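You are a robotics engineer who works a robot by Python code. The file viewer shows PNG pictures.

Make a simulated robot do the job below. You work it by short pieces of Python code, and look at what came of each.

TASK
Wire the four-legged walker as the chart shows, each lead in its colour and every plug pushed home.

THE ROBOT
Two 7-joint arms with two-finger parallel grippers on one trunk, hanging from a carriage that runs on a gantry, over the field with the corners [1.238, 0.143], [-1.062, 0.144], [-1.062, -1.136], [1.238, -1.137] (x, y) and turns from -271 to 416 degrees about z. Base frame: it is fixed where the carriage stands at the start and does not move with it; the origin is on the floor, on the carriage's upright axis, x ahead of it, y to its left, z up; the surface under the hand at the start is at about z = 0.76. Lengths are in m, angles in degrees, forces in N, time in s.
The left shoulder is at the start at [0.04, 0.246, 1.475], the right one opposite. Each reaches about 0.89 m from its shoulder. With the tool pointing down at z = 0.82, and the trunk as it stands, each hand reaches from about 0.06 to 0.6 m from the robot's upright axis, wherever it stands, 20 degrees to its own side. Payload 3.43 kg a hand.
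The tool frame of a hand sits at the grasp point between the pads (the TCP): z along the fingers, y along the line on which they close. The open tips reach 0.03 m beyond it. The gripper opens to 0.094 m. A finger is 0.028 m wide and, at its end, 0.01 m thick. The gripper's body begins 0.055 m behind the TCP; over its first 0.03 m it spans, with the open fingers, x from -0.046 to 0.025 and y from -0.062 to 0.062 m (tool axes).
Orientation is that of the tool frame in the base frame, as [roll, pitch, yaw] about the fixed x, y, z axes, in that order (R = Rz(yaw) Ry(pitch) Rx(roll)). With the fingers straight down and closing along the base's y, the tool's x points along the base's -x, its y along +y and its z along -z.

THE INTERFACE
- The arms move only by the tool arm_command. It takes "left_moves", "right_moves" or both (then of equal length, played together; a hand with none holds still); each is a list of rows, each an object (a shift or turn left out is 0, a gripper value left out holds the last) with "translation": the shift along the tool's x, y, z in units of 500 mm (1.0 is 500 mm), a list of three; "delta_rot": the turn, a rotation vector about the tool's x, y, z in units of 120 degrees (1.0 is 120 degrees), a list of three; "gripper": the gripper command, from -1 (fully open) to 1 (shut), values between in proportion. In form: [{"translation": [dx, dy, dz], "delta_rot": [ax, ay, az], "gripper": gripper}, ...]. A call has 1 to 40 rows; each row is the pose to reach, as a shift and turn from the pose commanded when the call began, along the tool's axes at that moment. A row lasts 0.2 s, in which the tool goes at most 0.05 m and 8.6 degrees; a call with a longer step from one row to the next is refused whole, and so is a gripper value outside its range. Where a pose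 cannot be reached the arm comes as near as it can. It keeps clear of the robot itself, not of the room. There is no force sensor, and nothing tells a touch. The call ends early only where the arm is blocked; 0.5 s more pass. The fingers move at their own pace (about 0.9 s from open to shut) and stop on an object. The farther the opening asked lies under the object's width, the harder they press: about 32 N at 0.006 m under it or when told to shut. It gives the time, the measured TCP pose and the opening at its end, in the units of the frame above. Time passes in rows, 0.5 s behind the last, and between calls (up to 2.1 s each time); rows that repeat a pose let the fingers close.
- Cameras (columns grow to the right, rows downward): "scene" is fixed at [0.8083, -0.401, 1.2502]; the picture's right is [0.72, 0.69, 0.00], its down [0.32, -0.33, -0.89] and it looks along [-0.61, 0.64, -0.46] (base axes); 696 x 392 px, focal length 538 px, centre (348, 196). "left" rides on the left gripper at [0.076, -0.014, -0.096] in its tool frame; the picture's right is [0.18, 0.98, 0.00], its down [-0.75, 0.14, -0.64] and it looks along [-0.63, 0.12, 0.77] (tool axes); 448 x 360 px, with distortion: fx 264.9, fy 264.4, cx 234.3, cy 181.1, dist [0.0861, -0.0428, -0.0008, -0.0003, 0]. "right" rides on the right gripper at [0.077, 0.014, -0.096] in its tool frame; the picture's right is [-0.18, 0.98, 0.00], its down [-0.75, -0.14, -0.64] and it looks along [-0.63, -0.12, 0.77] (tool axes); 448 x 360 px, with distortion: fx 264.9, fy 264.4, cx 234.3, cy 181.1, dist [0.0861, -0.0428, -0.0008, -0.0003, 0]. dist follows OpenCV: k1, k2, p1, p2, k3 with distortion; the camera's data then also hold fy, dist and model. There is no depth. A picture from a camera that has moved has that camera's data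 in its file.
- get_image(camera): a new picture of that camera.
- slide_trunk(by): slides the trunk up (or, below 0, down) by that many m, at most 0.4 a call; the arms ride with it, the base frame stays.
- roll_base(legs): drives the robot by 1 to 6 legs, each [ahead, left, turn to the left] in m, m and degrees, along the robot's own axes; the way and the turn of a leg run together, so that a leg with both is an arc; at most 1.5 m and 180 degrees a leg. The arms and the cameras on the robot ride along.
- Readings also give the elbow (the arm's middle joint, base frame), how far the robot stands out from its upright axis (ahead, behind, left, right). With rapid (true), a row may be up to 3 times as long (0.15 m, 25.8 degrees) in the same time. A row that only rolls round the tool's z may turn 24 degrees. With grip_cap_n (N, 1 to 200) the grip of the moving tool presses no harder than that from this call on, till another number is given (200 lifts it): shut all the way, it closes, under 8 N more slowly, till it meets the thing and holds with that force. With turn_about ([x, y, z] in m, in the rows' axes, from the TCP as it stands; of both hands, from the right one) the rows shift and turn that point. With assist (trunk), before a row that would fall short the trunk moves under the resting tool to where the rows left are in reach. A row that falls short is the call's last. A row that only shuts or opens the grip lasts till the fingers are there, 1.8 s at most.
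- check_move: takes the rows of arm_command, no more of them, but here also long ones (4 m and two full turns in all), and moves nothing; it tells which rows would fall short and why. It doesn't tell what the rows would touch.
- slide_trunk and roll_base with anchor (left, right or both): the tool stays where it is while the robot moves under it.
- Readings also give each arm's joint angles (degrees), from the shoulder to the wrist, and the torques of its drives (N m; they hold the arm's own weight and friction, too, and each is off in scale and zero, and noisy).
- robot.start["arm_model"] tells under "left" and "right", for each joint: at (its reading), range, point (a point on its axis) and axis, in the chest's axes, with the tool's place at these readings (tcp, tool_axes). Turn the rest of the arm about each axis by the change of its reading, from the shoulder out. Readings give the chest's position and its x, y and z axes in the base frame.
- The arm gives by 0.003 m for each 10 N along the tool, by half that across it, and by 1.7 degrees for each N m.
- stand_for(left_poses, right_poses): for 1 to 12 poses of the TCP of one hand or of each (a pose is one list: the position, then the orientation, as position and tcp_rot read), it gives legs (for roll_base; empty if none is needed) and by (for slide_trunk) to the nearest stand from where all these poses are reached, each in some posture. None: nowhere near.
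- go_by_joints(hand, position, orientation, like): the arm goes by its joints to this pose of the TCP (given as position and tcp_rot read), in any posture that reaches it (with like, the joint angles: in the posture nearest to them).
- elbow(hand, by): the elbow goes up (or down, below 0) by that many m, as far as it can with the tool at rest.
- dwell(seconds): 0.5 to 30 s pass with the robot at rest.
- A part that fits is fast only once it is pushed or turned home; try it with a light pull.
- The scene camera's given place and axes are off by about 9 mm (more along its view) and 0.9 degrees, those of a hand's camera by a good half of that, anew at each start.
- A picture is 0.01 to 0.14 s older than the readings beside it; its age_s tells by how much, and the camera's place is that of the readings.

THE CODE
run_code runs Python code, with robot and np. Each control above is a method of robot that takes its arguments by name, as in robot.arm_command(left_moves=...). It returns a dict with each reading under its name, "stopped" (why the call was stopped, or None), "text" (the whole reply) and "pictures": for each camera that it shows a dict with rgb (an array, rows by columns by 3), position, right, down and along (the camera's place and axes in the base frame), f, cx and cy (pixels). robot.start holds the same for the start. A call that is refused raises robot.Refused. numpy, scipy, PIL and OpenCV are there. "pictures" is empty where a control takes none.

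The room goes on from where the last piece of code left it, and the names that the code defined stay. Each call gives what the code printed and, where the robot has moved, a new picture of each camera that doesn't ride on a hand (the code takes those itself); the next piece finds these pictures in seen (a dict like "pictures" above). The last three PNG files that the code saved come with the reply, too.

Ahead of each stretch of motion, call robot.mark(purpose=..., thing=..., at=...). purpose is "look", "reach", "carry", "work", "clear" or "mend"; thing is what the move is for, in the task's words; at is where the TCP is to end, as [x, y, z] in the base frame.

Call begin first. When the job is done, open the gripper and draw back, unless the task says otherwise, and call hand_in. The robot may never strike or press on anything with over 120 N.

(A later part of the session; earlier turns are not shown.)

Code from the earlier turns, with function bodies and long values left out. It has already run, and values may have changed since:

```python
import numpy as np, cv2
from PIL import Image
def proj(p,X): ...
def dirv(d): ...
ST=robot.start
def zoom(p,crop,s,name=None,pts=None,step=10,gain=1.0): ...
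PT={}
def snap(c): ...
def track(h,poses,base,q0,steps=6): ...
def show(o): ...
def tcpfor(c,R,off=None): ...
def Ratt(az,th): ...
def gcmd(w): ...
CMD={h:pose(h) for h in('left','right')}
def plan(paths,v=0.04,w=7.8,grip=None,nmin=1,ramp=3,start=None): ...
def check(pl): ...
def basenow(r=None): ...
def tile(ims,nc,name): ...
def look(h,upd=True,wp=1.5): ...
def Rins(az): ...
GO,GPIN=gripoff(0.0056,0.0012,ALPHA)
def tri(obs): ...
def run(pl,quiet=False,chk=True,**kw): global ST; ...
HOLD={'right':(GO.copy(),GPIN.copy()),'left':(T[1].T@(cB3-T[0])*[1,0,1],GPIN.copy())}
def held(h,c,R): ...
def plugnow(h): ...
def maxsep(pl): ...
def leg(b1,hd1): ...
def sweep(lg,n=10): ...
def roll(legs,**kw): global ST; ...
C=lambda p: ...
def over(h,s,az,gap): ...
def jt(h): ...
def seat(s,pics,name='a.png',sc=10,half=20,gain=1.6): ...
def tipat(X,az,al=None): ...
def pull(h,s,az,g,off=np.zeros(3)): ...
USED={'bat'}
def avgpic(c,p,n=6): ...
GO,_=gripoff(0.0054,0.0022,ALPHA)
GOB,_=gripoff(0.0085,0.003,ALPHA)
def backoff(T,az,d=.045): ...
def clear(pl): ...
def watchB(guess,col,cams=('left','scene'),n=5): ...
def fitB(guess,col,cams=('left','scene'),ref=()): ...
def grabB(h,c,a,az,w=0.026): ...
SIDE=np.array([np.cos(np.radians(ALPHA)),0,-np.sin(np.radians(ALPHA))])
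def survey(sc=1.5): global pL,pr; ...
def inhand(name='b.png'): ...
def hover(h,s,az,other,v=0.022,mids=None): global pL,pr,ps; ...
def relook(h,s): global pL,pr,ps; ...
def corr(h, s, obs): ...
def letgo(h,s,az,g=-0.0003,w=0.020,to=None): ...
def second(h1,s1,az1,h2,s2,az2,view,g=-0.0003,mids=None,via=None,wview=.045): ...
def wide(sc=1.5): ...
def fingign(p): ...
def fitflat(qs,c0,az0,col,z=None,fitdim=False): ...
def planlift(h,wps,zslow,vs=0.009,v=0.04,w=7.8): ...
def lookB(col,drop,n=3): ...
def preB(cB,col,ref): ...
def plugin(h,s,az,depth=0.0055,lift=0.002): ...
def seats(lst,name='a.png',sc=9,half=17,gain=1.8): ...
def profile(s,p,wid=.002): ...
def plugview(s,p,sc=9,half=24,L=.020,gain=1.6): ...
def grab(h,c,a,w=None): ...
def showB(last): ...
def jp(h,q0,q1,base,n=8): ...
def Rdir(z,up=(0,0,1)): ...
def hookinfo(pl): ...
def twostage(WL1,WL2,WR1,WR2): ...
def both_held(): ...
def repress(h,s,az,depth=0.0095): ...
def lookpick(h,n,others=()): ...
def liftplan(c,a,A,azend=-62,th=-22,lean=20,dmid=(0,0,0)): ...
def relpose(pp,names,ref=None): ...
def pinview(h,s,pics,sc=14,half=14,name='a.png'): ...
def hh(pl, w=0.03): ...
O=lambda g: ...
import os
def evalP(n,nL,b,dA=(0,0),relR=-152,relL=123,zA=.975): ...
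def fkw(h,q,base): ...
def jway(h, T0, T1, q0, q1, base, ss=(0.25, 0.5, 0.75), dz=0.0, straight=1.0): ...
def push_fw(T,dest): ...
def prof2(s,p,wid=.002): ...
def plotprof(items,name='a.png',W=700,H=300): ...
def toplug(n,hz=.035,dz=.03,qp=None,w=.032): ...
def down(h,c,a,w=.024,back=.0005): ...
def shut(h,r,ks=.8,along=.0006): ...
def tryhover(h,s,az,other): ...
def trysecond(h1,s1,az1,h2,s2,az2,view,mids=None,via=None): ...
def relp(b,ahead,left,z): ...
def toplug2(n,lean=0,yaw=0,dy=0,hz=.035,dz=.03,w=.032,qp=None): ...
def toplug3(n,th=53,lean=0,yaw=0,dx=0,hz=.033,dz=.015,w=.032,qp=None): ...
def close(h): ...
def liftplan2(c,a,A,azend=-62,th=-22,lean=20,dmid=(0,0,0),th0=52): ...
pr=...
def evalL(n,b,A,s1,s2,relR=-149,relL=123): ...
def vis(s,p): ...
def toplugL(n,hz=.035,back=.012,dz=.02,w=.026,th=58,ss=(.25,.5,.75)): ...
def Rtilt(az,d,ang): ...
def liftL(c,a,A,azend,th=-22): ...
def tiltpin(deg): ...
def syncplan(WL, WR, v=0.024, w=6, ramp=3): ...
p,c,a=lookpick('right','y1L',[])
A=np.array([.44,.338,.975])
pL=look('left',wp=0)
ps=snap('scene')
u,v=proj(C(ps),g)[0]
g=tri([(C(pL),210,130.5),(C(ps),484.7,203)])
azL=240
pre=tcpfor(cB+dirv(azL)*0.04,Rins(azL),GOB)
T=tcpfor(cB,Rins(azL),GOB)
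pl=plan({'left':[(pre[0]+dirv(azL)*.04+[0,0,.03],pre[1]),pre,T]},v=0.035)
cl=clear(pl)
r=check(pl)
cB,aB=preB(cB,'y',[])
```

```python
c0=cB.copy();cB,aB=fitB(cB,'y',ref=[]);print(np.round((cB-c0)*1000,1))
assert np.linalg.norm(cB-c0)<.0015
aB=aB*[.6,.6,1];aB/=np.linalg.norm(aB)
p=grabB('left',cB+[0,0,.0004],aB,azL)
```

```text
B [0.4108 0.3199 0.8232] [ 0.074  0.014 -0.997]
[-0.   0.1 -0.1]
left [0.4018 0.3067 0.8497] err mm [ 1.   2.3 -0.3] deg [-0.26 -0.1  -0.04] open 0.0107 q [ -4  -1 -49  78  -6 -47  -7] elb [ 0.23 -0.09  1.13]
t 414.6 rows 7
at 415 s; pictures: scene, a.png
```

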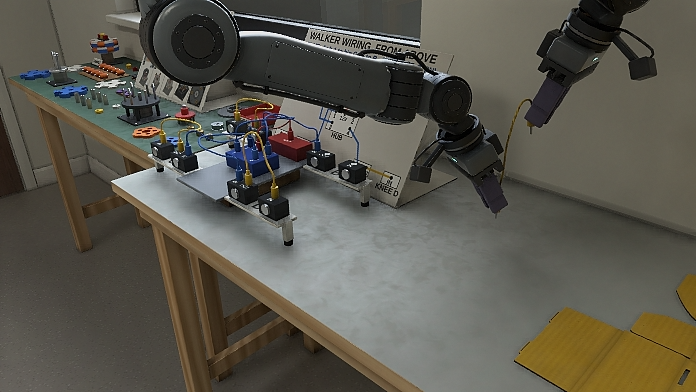

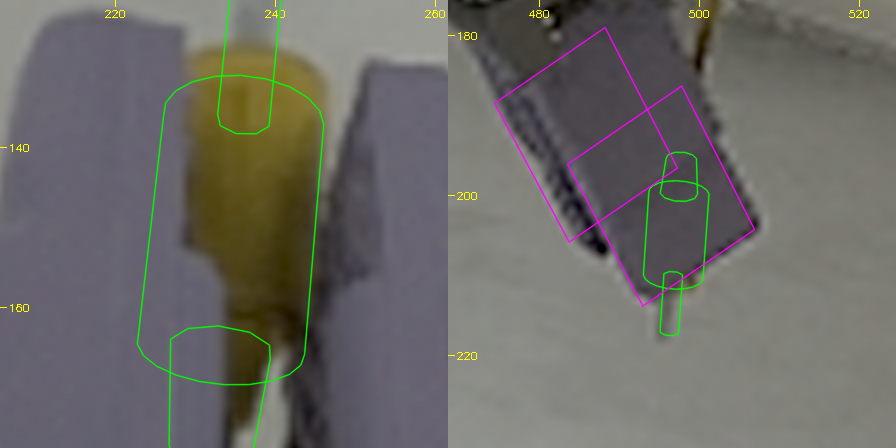

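```python
HOLD['left']=(GOB+GPIN*.0015+SIDE*.0015,GPIN.copy())
TL=held('left',[.054,.226,.945],Rins(286));TR=held('right',[.157,.263,.937],Rins(0))
mL=held('left',plugnow('left')+[-.05,-.04,.06],Rins(248));mR=held('right',plugnow('right')+[.0,.008,-.008],Ratt(3,-25))
WL=[mL,TL];WR=[mR,TR]
pl=syncplan(WL,WR);cl=clear(pl);print(len(pl['left']),maxsep(pl),cl,hh(pl,.012));hookinfo(pl);r=check(pl)
show(track('left',WL,basenow(),ST['left_joint angles']));show(track('right',WR,basenow(),ST['right_joint angles']))
assert 'every row' in r['text'] and hh(pl,.012).min()>.025 and maxsep(pl).max()<.158 and min(min(v.values(),default=1) for v in cl.values())>.035
robot.mark(purpose='carry',thing='last yellow lead to knee B IN and hip B OUT',at=over('right','kB',0,0)[0].tolist())
run(pl);print(both_held());survey();inhand()
oth=held('left',[.046,.226,.908],Rins(290));tryhover('right','kB',0,oth)
```

```text
20 [0.153 0.147 0.139 0.134 0.132 0.129 0.125 0.122 0.118 0.115 0.113 0.111
 0.109 0.108 0.107 0.107 0.108 0.109 0.109 0.11 ] {'left': {'table': 0.065, 'walker': 0.082, 'chart': 0.09}, 'right': {'chart': 0.079}} [0.046 0.049 0.054 0.061 0.074 0.079 0.08  0.079 0.076 0.073 0.071 0.069
 0.067 0.066 0.066 0.063 0.061 0.06  0.06  0.06 ]
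low hand, other plug (away, lateral, above, dist): [('l', 37, -22, 146, 153), ('l', 45, -24, 137, 147), ('l', 57, -29, 123, 139), ('l', 72, -36, 106, 133), ('l', 84, -44, 90, 131), ('l', 86, -53, 79, 129), ('l', 82, -60, 72, 125), ('l', 77, -66, 65, 121), ('l', 72, -72, 58, 118), ('l', 66, -78, 51, 115), ('l', 60, -83, 44, 112), ('l', 54, -88, 37, 110), ('l', 47, -93, 30, 108), ('l', 40, -97, 23, 107), ('l', 33, -100, 16, 107), ('l', 26, -103, 9, 107), ('l', 18, -106, 2, 107), ('r', 101, 38, 3, 108), ('r', 102, 37, 6, 109), ('r', 103, 37, 7, 109)]
every row is in reach
    [  0  15 -61  99  -4 -58  14] err 0.000 marg 25 end 38 elb [ 0.14 -0.12  1.14]
    [-11  36 -23 117 -31 -58  56] err 0.000 marg 27 end 27 elb [ 0.05 -0.22  1.19]
    [  9  65 -51 125 -42 -30  51] err 0.000 marg 17 end 19 elb [0.85 0.34 1.31]
    [ 25  17 -65  96 -43 -52  54] err 0.000 marg 21 end 40 elb [0.61 0.32 1.18]
left [0.059  0.2114 0.9718] err mm [ 0.5  0.9 -1.6] deg [ 0.19 -0.31 -0.29] open 0.0107 q [-22   6  -1 116 -25 -64  15] elb [ 0.22 -0.21  1.15]
right [0.1802 0.2617 0.9607] err mm [ 1.5 -1.3 -2.5] deg [0.09 0.1  0.15] open 0.011 q [ 19  16 -59  96 -42 -55  46] elb [0.61 0.29 1.16]
t 419.1 rows 20
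True
436 {'Bo': ([-0.5, 1.6], 0.92)}
left n 1 shift mm [ 0.2 -0.8 -0.8] deg [-0.04 -0.01 -0.  ] rms px 0.01
437 {'Bo': ([1.1, -0.1], 0.9), 'kB': ([0.4, -0.1], 0.92)}
right n 2 shift mm [0.6 0.  0.9] deg [0.   0.07 0.03] rms px 0.07
7 [0.109 0.107 0.104 0.102 0.103 0.107 0.108] {'right': {'table': 0.098, 'walker': 0.024, 'chart': 0.049}, 'left': {'walker': 0.077}} [0.06  0.057 0.054 0.053 0.054 0.057 0.058]
every row is in reach
    [ 23  11 -67  79 -28 -45  38] err 0.000 marg 34 end 34 elb [0.58 0.29 1.16]
    [-16  27 -19 111 -17 -57  37] err 0.000 marg 28 end 33 elb [ 0.11 -0.23  1.17]
seen at [98. 30.]
at 419 s; pictures: scene, c.png, b.png
```

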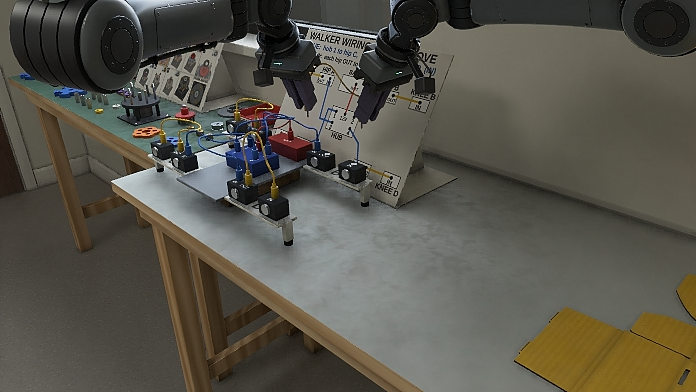

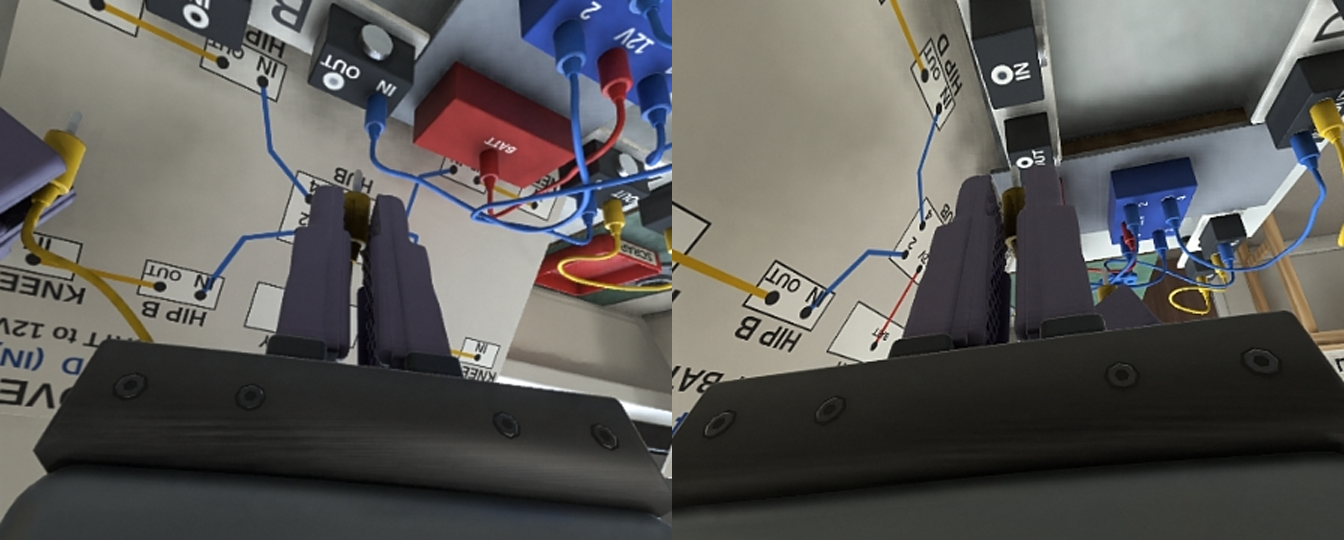

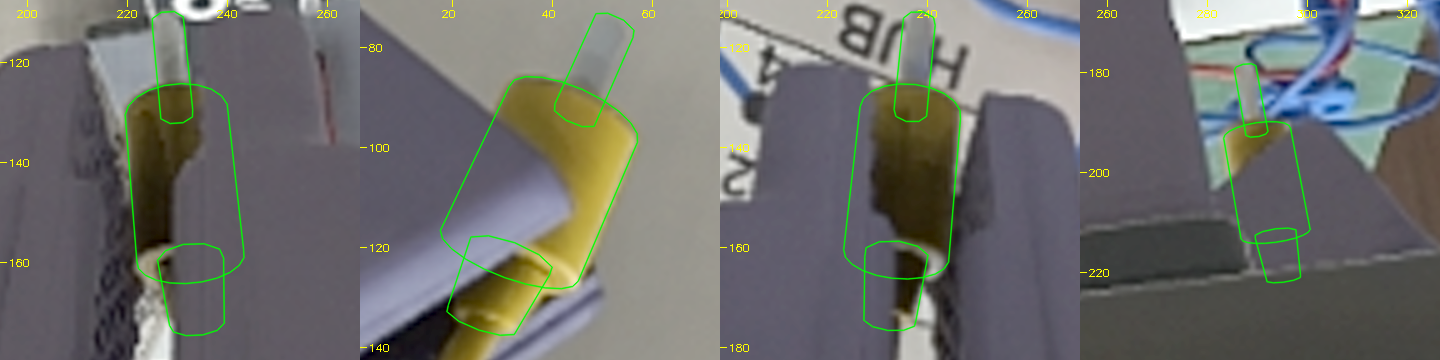

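```python
hover('right','kB',0,oth);pinview('right','kB',[pr,pL,ps],name='b.png')
```

```text
0.109 {'right': {'table': 0.098, 'walker': 0.024, 'chart': 0.049}, 'left': {'walker': 0.077}}
right [0.155  0.2663 0.8861] err mm [ 0.1 -1.1 -0.4] deg [-0.  -0.1 -0.3] open 0.011 q [ 22  11 -67  79 -28 -45  38] elb [0.58 0.29 1.16]
left [0.0507 0.2107 0.9378] err mm [-0.8 -0.1  1.4] deg [-0.12  0.33  0.29] open 0.0107 q [-21  10  -7 111 -12 -60  13] elb [ 0.19 -0.21  1.15]
t 420.8 rows 7
left n 1 shift mm [-0.4  0.3  0.4] deg [0.04 0.02 0.02] rms px 0.02
tip-socket mm [ 0.2 -0.3  4.2]
at 421 s; pictures: scene, a.png, b.png
```

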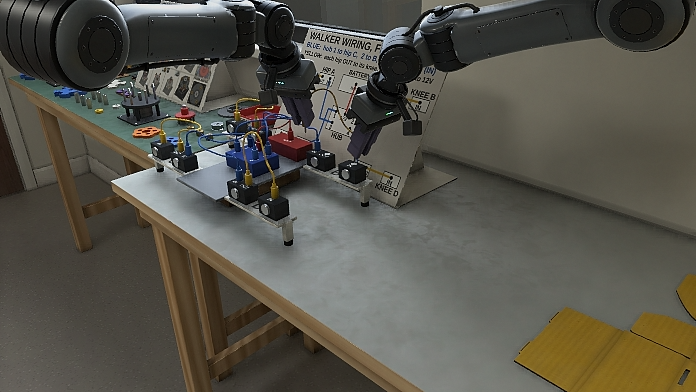

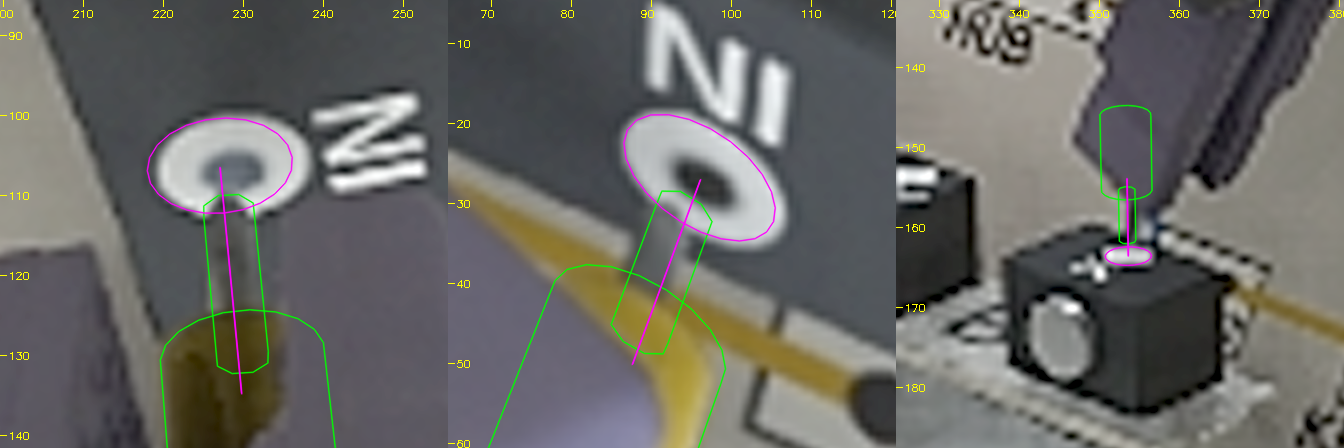

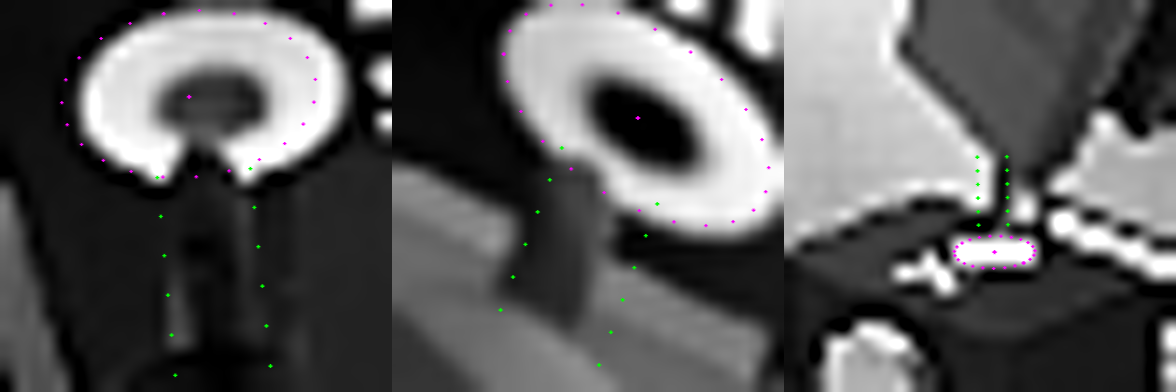

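```python
corr('right','kB',[(pr,-1.8,0),(pL,-1.8,-.6)])
plugin('right','kB',0,0.008,lift=.0021)
```

```text
plug shift mm [1.  0.8 0. ]
right [0.1529 0.2673 0.8694] err mm [-1.1  0.7  7.9] deg [ 0.   0.5 -0. ] open 0.011 q [ 22  10 -68  75 -25 -42  36] elb [0.58 0.29 1.16]
t 422.7 rows 8
force [-11.    2.4 -23.1] dtau [-3.43  2.65 -1.74 -6.96  0.24 -0.65  0.04]
left n 1 shift mm [ 0.5 -0.3 -0.5] deg [-0.04 -0.03 -0.02] rms px 0.02
face above top mm [-0.9  0.7 -0. ]
right [0.1524 0.2671 0.8697] err mm [-1.6  0.5 -1.8] deg [ 0.09 -0.2  -0.15] open 0.011 q [ 22  10 -68  75 -25 -43  36] elb [0.57 0.29 1.16]
t 423.3 rows 2
force [-0.2  0.5  2.3] dtau [ 2.07 -1.9   0.9   0.73  0.2   0.17  0.08]
left n 1 shift mm [ 0.1 -0.4 -0.5] deg [-0.05 -0.   -0.01] rms px 0.02
face above top mm [-1.   0.5 -0.2]
at 423 s; pictures: scene, a.png
```

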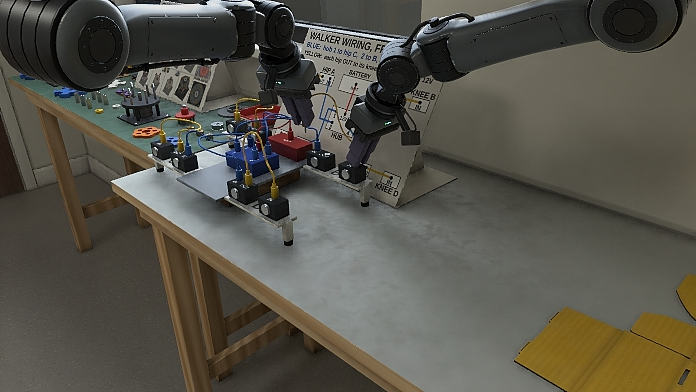

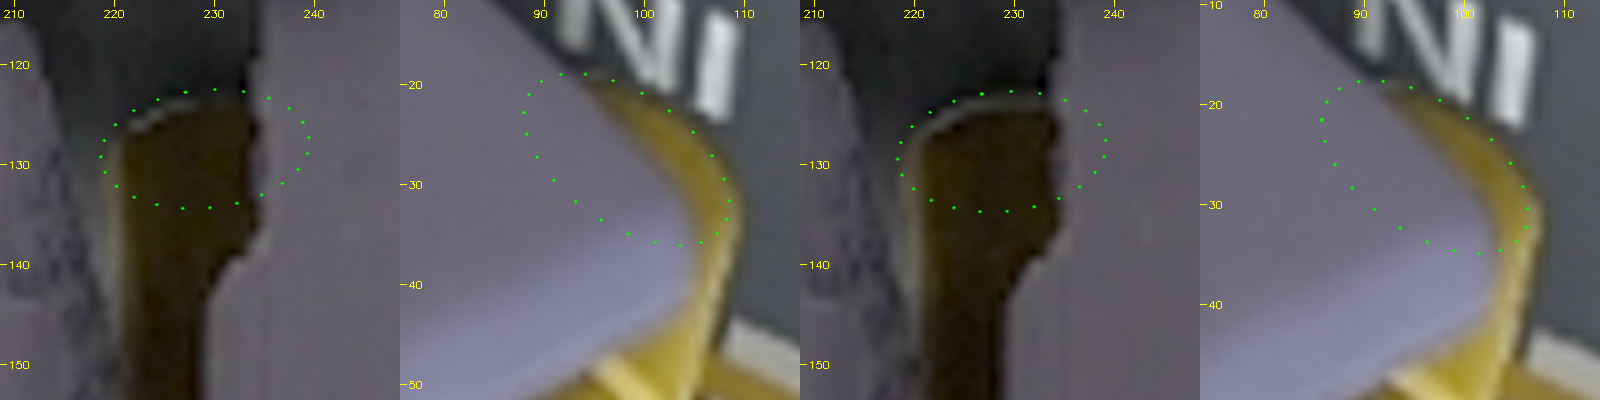

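```python
view=tipat([.20,.292,.895],10)
trysecond('right','kB',0,'left','Bo',319,view)
```

```text
8 {'right': {'table': 0.086, 'walker': 0.012, 'chart': 0.044}, 'left': {'walker': 0.026, 'chart': 0.056}} [0.061 0.054 0.045 0.044 0.042 0.041 0.054 0.056]
every row is in reach
cord span [0.116 0.111 0.103 0.095 0.088 0.081 0.077 0.076]
    [ 23  23 -61  93 -45 -42  41] err 0.000 marg 35 end 38 elb [0.64 0.33 1.18]
    [ -4  17 -40  94  31 -62  32] err 0.000 marg 35 end 40 elb [ 0.13 -0.15  1.14]
seen at [248. 152.]
at 423 s; pictures: scene
```

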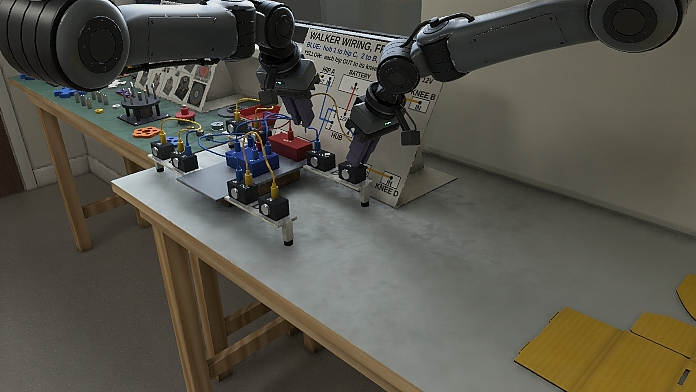

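```python
T=letgo('right','kB',0,-.0008,to=view[0])
a=look('right',upd=False,wp=0);b_=look('left');ps=snap('scene')
seat('kB',[avgpic('right',a),avgpic('left',b_),avgpic('scene',ps)],'a.png',gain=2.2)
```

```text
at 424 s; pictures: scene, a.png
```

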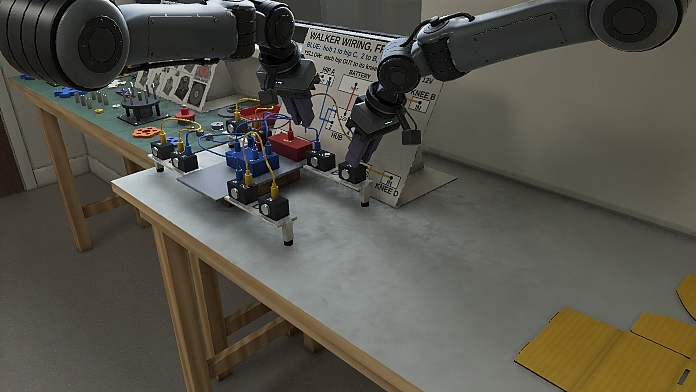

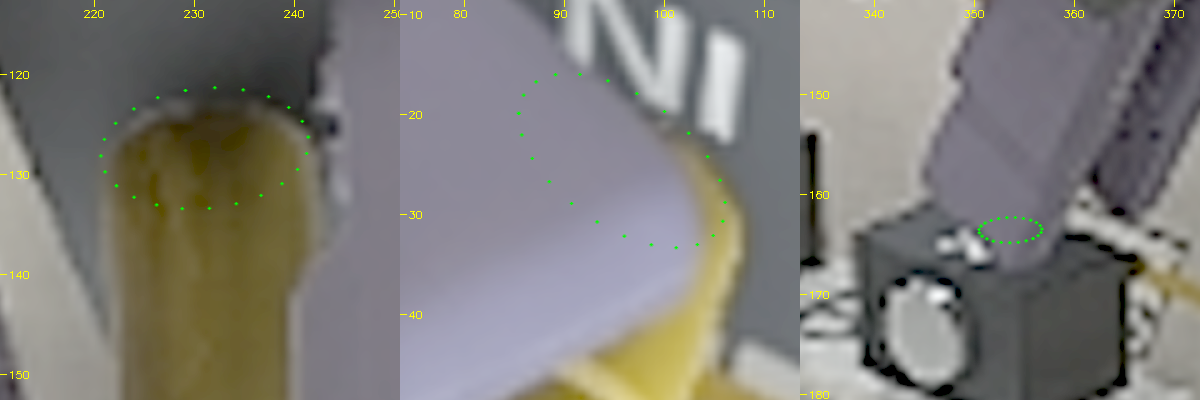

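```python
robot.mark(purpose='mend',thing='plug in knee B IN, gripped higher to press it fully home',at=(over('right','kB',0,.002)[0]).tolist())
USED.discard('kB')
T=over('right','kB',0,.0022);run({'right':[T+(None,),T+(1.0,)]},quiet=True)
HOLD['right']=(HOLD['right'][0]+GPIN*.0019,HOLD['right'][1]);tau0=jt('right')
repress('right','kB',0,.008);B0=np.array(Image.open('a.png'))
pull('right','kB',0,.0018);B1=np.array(Image.open('b.png'))
Image.fromarray(np.hstack([B0[:,:800],B1[:,:800]])).save('a.png');os.remove('b.png')
```

```text
right [0.153  0.2673 0.872 ] err mm [-1.   0.7  8.6] deg [-0.09  0.4   0.05] open 0.0108 q [ 22  10 -68  75 -25 -42  36] elb [0.58 0.29 1.17]
t 425.9 rows 3
force [ -8.6   1.9 -21. ] dtau [-4.19  3.27 -1.88 -6.62  0.01 -0.75  0.  ]
left n 1 shift mm [ 0.9 -0.2 -0.5] deg [-0.03 -0.05 -0.03] rms px 0.03
face above top mm [-1.7  0.3  0.4]
right [0.1526 0.2671 0.8723] err mm [-1.4  0.5 -0.9] deg [ 0.09 -0.2  -0.05] open 0.0108 q [ 22  10 -68  76 -26 -43  36] elb [0.58 0.29 1.16]
t 426.5 rows 2
force [2.1 0.1 4.6] dtau [ 1.49 -1.23  1.    1.12 -0.04  0.07  0.09]
left n 1 shift mm [ 0.6 -0.3 -0.5] deg [-0.04 -0.04 -0.02] rms px 0.02
face above top mm [-1.3  0.5  0.4]
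at 427 s; pictures: scene, a.png
```

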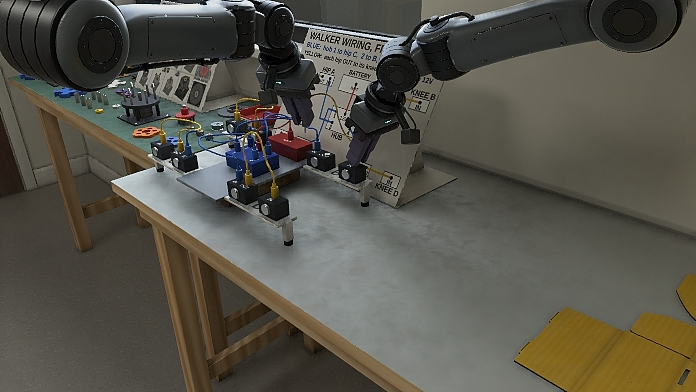

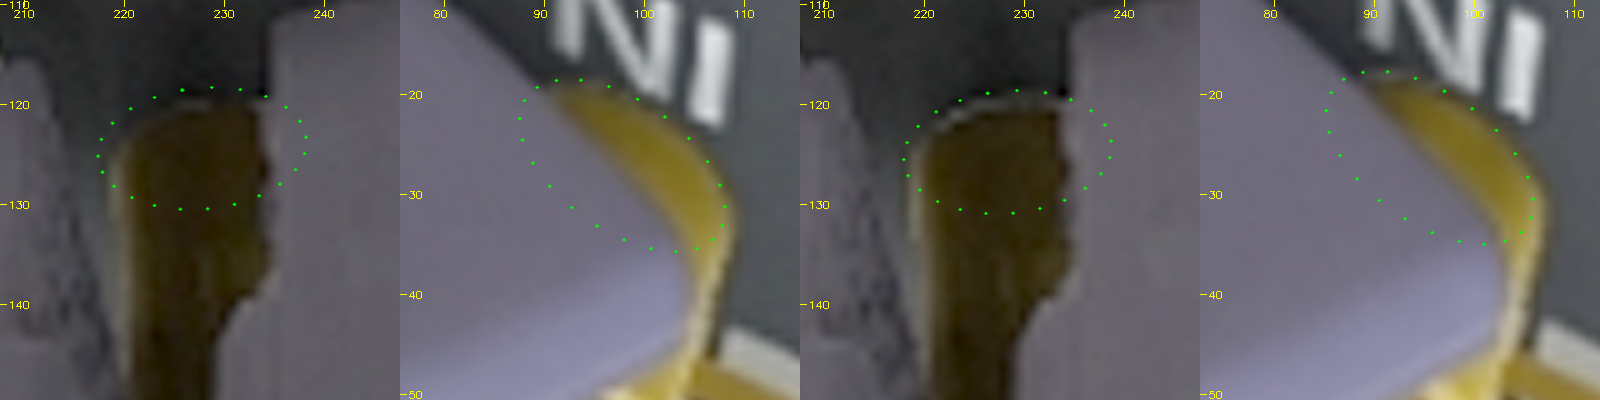

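```python
second('right','kB',0,'left','Bo',319,view,g=-.0008)
pinview('left','Bo',[pL,pr,ps],name='b.png');wide()
```

```text
{'right': {'table': 0.085, 'walker': 0.011, 'chart': 0.043}, 'left': {'walker': 0.026, 'chart': 0.056}}
right [0.2168 0.2958 0.9305] err mm [-0.6  0.7 -0.9] deg [ 0.21 -0.17  0.11] open 0.0452 q [ 23  22 -60  93 -46 -43  41] elb [0.64 0.32 1.18]
left [0.0723 0.2559 0.8878] err mm [ 0.7 -0.7 -1. ] deg [ 0.07 -0.06 -0.05] open 0.0107 q [ -8   9 -32  94  36 -58  17] elb [ 0.18 -0.14  1.13]
t 429.5 rows 8
right n 1 shift mm [-0.3  0.2  0.5] deg [ 0.01  0.07 -0.03] rms px 0.03
tip-socket mm [ 0.4 -0.2  3.3]
at 429 s; pictures: scene, a.png, b.png, c.png
```

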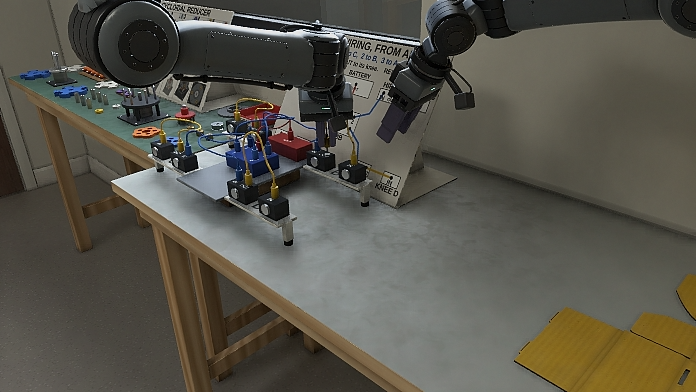

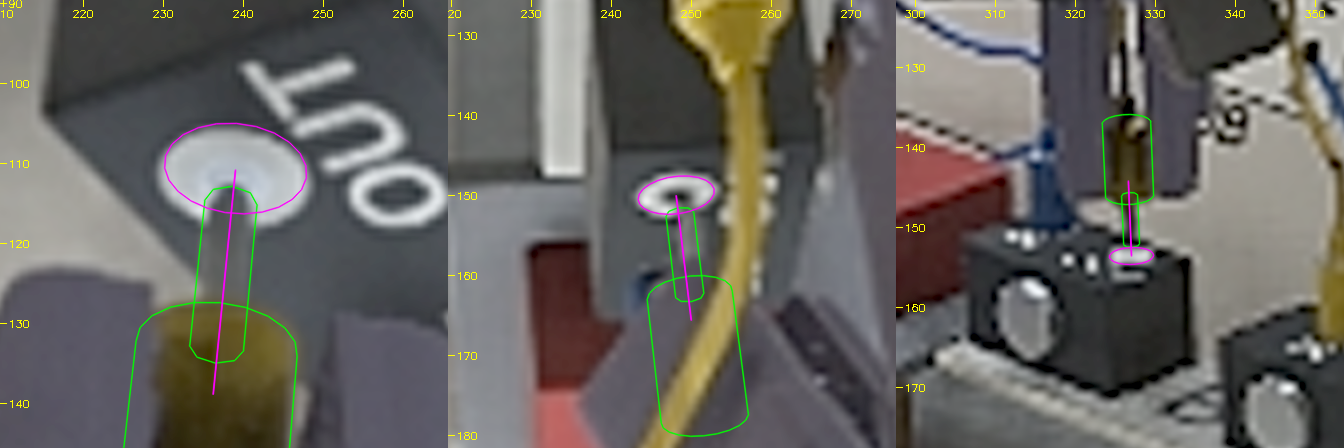

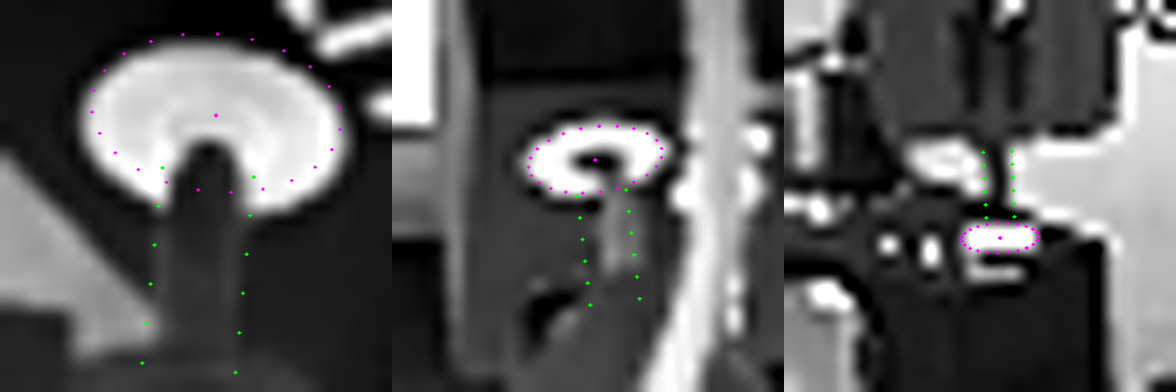

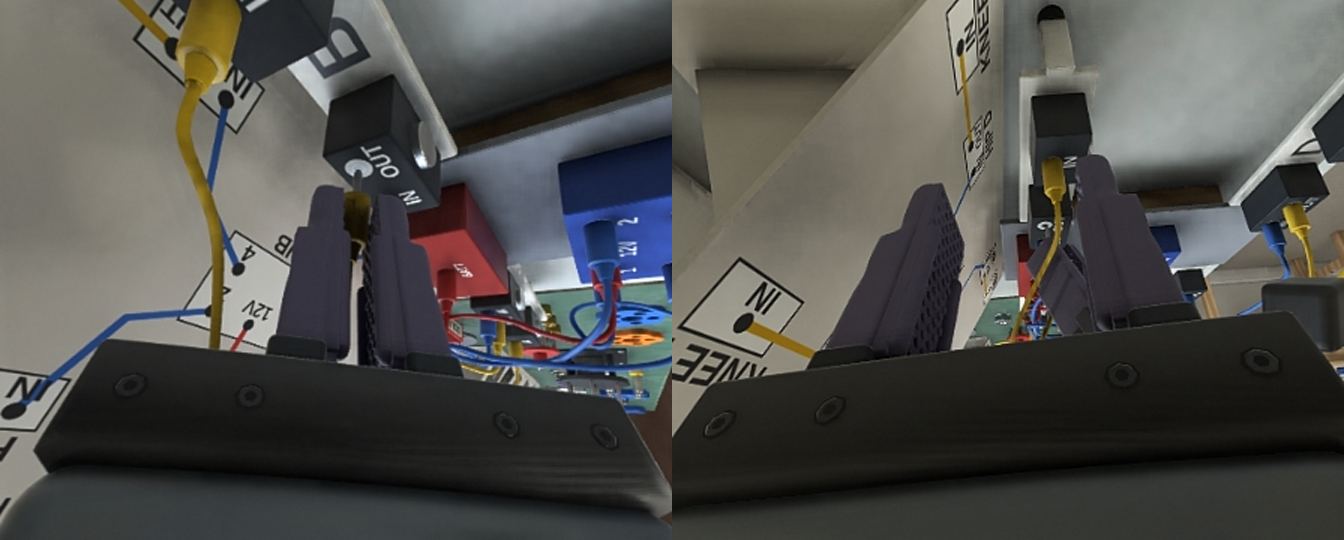

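```python
corr('left','Bo',[(pL,.15,-1.0),(pr,.35,None)])
plugin('left','Bo',319,0.008,lift=.002)
```

```text
plug shift mm [ 0.4 -0.4 -0.3]
left [0.0707 0.2576 0.8715] err mm [-0.4  0.6  7.4] deg [0.46 0.4  0.25] open 0.0109 q [ -8   8 -31  90  35 -55  18] elb [ 0.18 -0.14  1.14]
t 431.3 rows 8
force [ -0.2   6.4 -21.3] dtau [-4.61  0.29 -1.78 -6.78 -1.32 -1.01  0.06]
face above top mm [ 0.2 -0.2 -1.1]
left [0.0704 0.2575 0.8716] err mm [-0.7  0.5 -2. ] deg [0.2  0.23 0.1 ] open 0.0111 q [ -8   8 -31  90  34 -55  18] elb [ 0.18 -0.14  1.13]
t 431.9 rows 2
force [ 1.9 -1.7  1.1] dtau [-1.45 -0.98 -0.66  0.   -0.1  -0.38  0.09]
face above top mm [-0.7  0.8 -0.3]
at 432 s; pictures: scene, a.png
```

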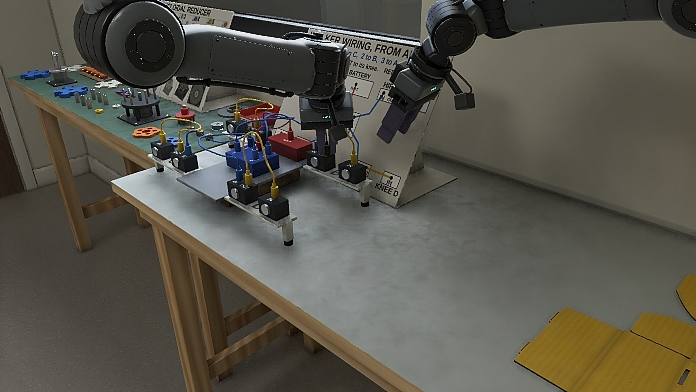

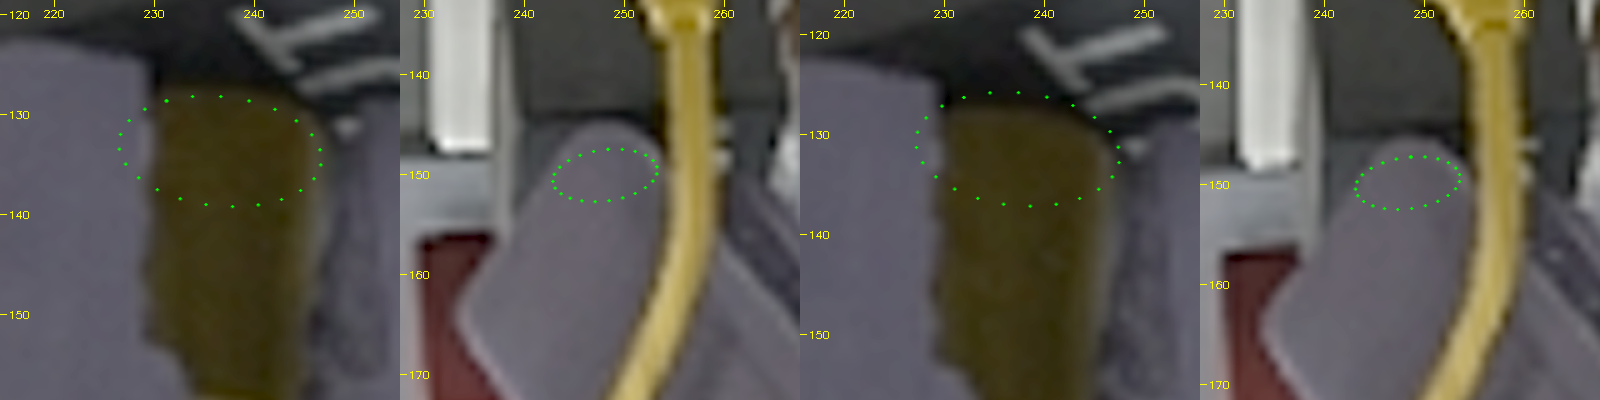

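```python
Tn=over('left','Bo',319,-.0006);st=dict(CMD);st['left']=Tn;b=basenow()
FL=tipat([.07,.14,1.04],300);FR=tipat([.32,.25,1.03],5)
WL=[backoff(Tn,319),tipat([.10,.20,.965],312),FL];WR=[FR]
pl=plan({'left':WL,'right':WR},start=st,v=.03,grip={'left':lambda f:gcmd(.019) if f<.4 else -1.0,'right':lambda f:gcmd(.045) if f<.3 else -1.0})
print(len(pl['right']),clear(pl),hh(pl,.094));r=check(pl)
show(track('left',WL,b,ST['left_joint angles']));show(track('right',WR,b,ST['right_joint angles']))
```

```text
12 {'left': {'table': 0.087, 'walker': 0.012, 'chart': 0.051}, 'right': {'walker': 0.091, 'chart': 0.048}} [0.033 0.037 0.043 0.056 0.07  0.082 0.099 0.12  0.144 0.165 0.178 0.182]
every row is in reach
    [ -5  21 -46 101  41 -66  28] err 0.000 marg 33 end 43 elb [ 0.12 -0.16  1.15]
    [  7  43 -70 124  47 -80  39] err 0.000 marg 19 end 19 elb [-0.   -0.17  1.21]
    [-36  16 -16 143  30 -76  -9] err 0.000 marg 1 end 1 elb [ 0.21 -0.29  1.19]
    [ 38  45 -75 134 -59 -47  85] err 0.000 marg 10 end 10 elb [0.72 0.41 1.27]
at 432 s; pictures: scene
```

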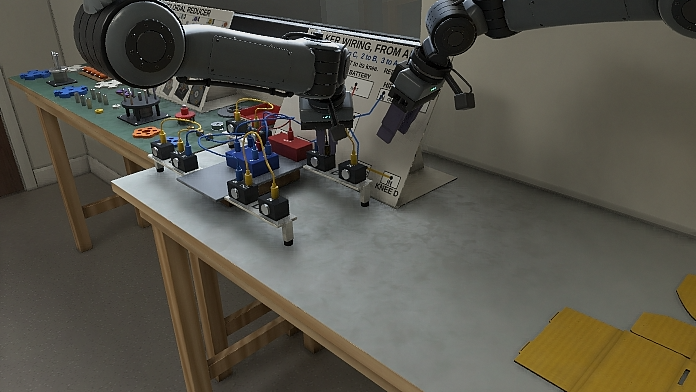

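```python
FL=tipat([.075,.185,.99],305);FR=tipat([.29,.27,.975],2)
WL=[backoff(Tn,319),tipat([.095,.215,.945],315),FL];WR=[FR]
pl=plan({'left':WL,'right':WR},start=st,v=.028,grip={'left':lambda f:gcmd(.019) if f<.55 else -1.0,'right':lambda f:gcmd(.045) if f<.4 else -1.0})
print(len(pl['right']),clear(pl),hh(pl,.045));r=check(pl);show(track('left',WL,b,ST['left_joint angles'])[-1:]);show(track('right',WR,b,ST['right_joint angles']))
assert 'every row' in r['text']
letgo('left','Bo',319,-.0006,w=.019,to=FL[0]);run(pl)
pL=look('left',wp=1.0);pr=look('right',wp=1.0);ps=snap('scene')
a1=avgpic('left',pL,8);a2=avgpic('right',pr,8);a3=avgpic('scene',ps,8)
Image.fromarray(np.hstack([cv2.resize(p['rgb'],None,fx=1.7,fy=1.7,interpolation=cv2.INTER_CUBIC) for p in(a1,a2)])).save('c.png')
ALL=['bat','v12','h1','h2','h3','h4','Ai','Ao','kA','Bi','Bo','kB','Ci','Co','kC','Di','Do','kD']
tile([plugview(s,a3,sc=11,half=13,gain=1.4) for s in ALL],6,'a.png')
L=[(s,p) for p in(a1,a2) for s in ALL if vis(s,p) and (PT[s]-C(p)['position'])@C(p)['along']<.42];print([(s,p['cam']) for s,p in L])
tile([plugview(s,p,sc=8,half=19,gain=1.4) for s,p in L],7,'b.png')
```

```text
10 {'left': {'table': 0.087, 'walker': 0.012, 'chart': 0.051}, 'right': {'walker': 0.091, 'chart': 0.048}} [0.049 0.052 0.057 0.067 0.081 0.098 0.121 0.145 0.16  0.164]
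every row is in reach
    [-19  35 -34 131  26 -75  25] err 0.000 marg 13 end 13 elb [ 0.08 -0.25  1.19]
    [ 21  39 -63 121 -52 -50  65] err 0.000 marg 22 end 22 elb [0.72 0.35 1.21]
left [0.0845 0.1708 1.0263] err mm [-0.6  0.3 -0.1] deg [ 0.1  -0.14  0.11] open 0.0938 q [-22  24 -32 130  46 -73  -2] elb [ 0.14 -0.25  1.17]
right [0.3091 0.2711 1.012 ] err mm [1.4 0.5 0.6] deg [-0.27  0.09  0.04] open 0.0939 q [ 15  37 -55 121 -56 -51  62] elb [0.73 0.32 1.2 ]
t 435.2 rows 10
[('bat', 'left'), ('v12', 'left'), ('h1', 'left'), ('h2', 'left'), ('h3', 'left'), ('h4', 'left'), ('Ai', 'left'), ('Bi', 'left'), ('Bo', 'left'), ('Bo', 'right'), ('kB', 'right'), ('Do', 'right'), ('kD', 'right')]
at 435 s; pictures: scene, c.png, a.png, b.png
```

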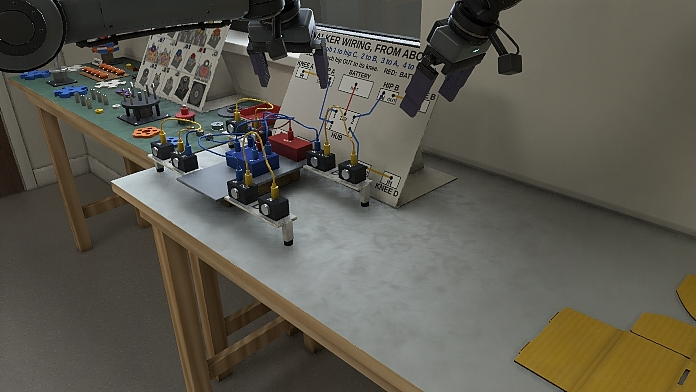

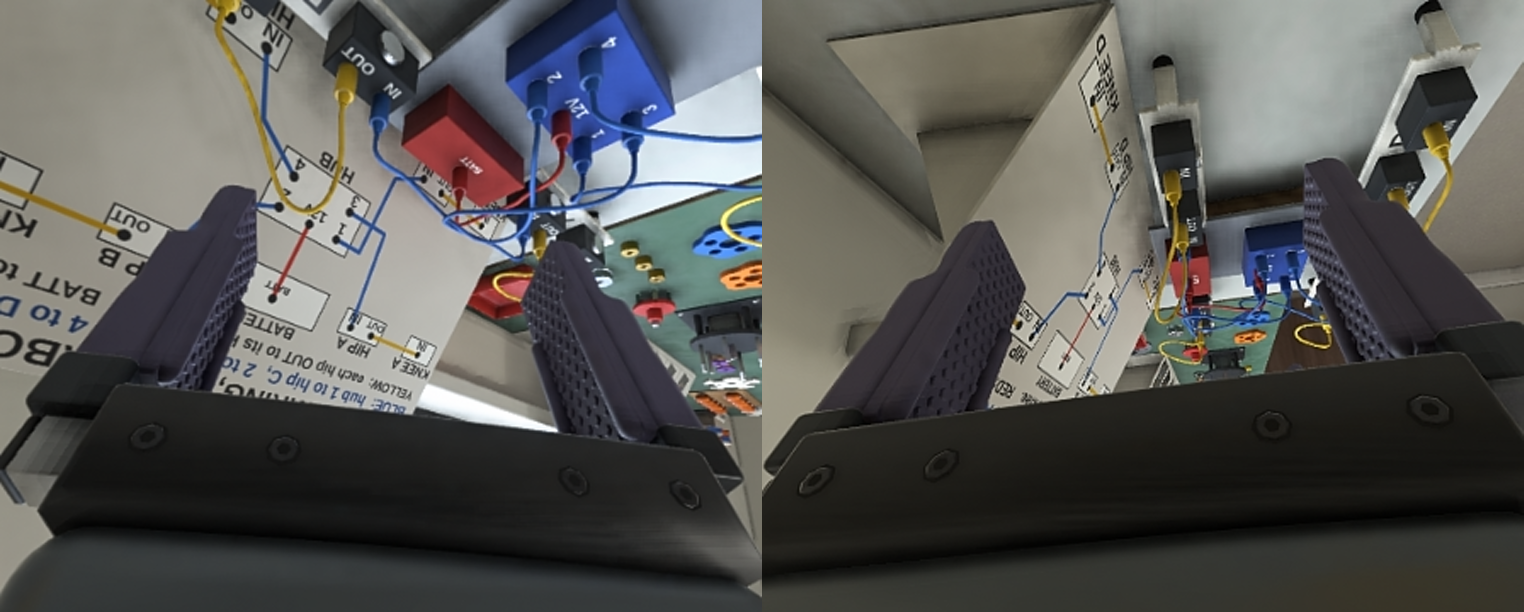

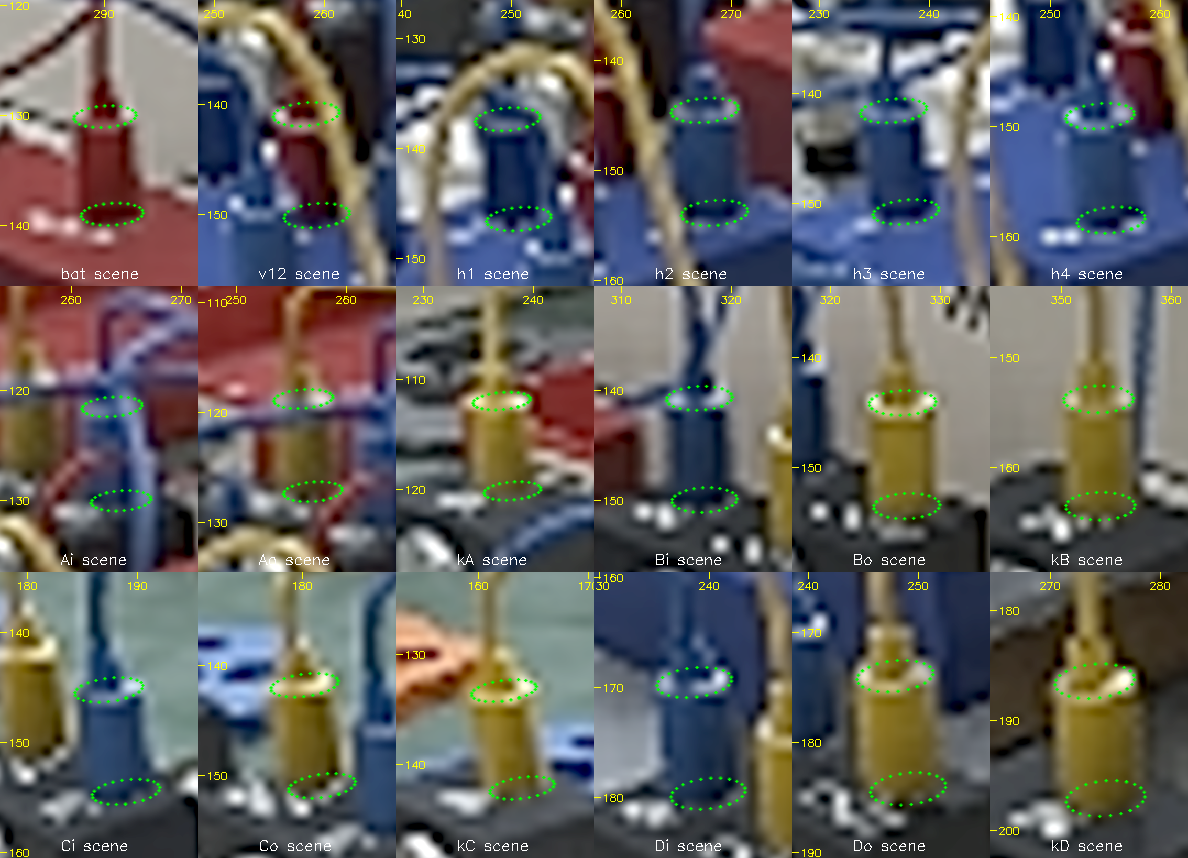

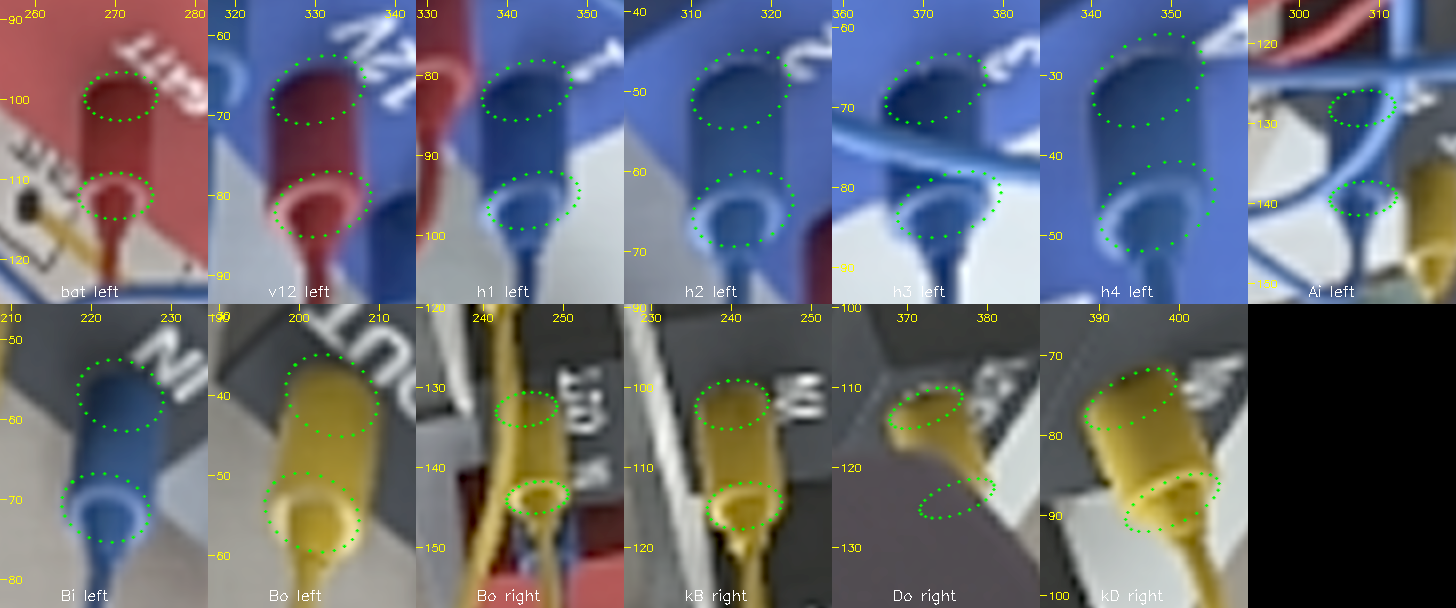

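```python
lg=leg((.50,-.25),121);sw=sweep(lg);print(lg,sw);assert min(sw.values())>.04
robot.mark(purpose='clear',thing='hands away from the wired walker',at=push_fw(CMD['left'],(.50,-.25,121))[0].tolist())
roll([lg])
pL=look('left',wp=0);pr=look('right',wp=0);ps=snap('scene');a1=avgpic('left',pL,6);a3=avgpic('scene',ps,6)
Image.fromarray(np.vstack([cv2.resize(a3['rgb'][80:260,130:400],(1080,720),interpolation=cv2.INTER_CUBIC)])).save('a.png')
Image.fromarray(cv2.resize(a1['rgb'][::-1,::-1][110:],None,fx=2.6,fy=2.6,interpolation=cv2.INTER_CUBIC)).save('b.png')
tile([plugview(s,a3,sc=11,half=13,gain=1.4) for s in ALL],6,'c.png')
print(ST['left_position'],ST['right_position'],ST['left_opening'],ST['right_opening'])
```

```text
[-0.24180244080090402, 0.06418591722507537, -0.038437138114503] {'table': 0.224, 'walker': 0.163, 'chart': 0.102, 'wall': 0.193, 'cam': 0.327}
base [  0.5044  -0.2543   1.4707 121.3676] None t 437.3
[0.1563, -0.0748, 1.0256] [0.3801, 0.0252, 1.0113] 0.0938 0.0939
at 437 s; pictures: scene, a.png, b.png, c.png
```

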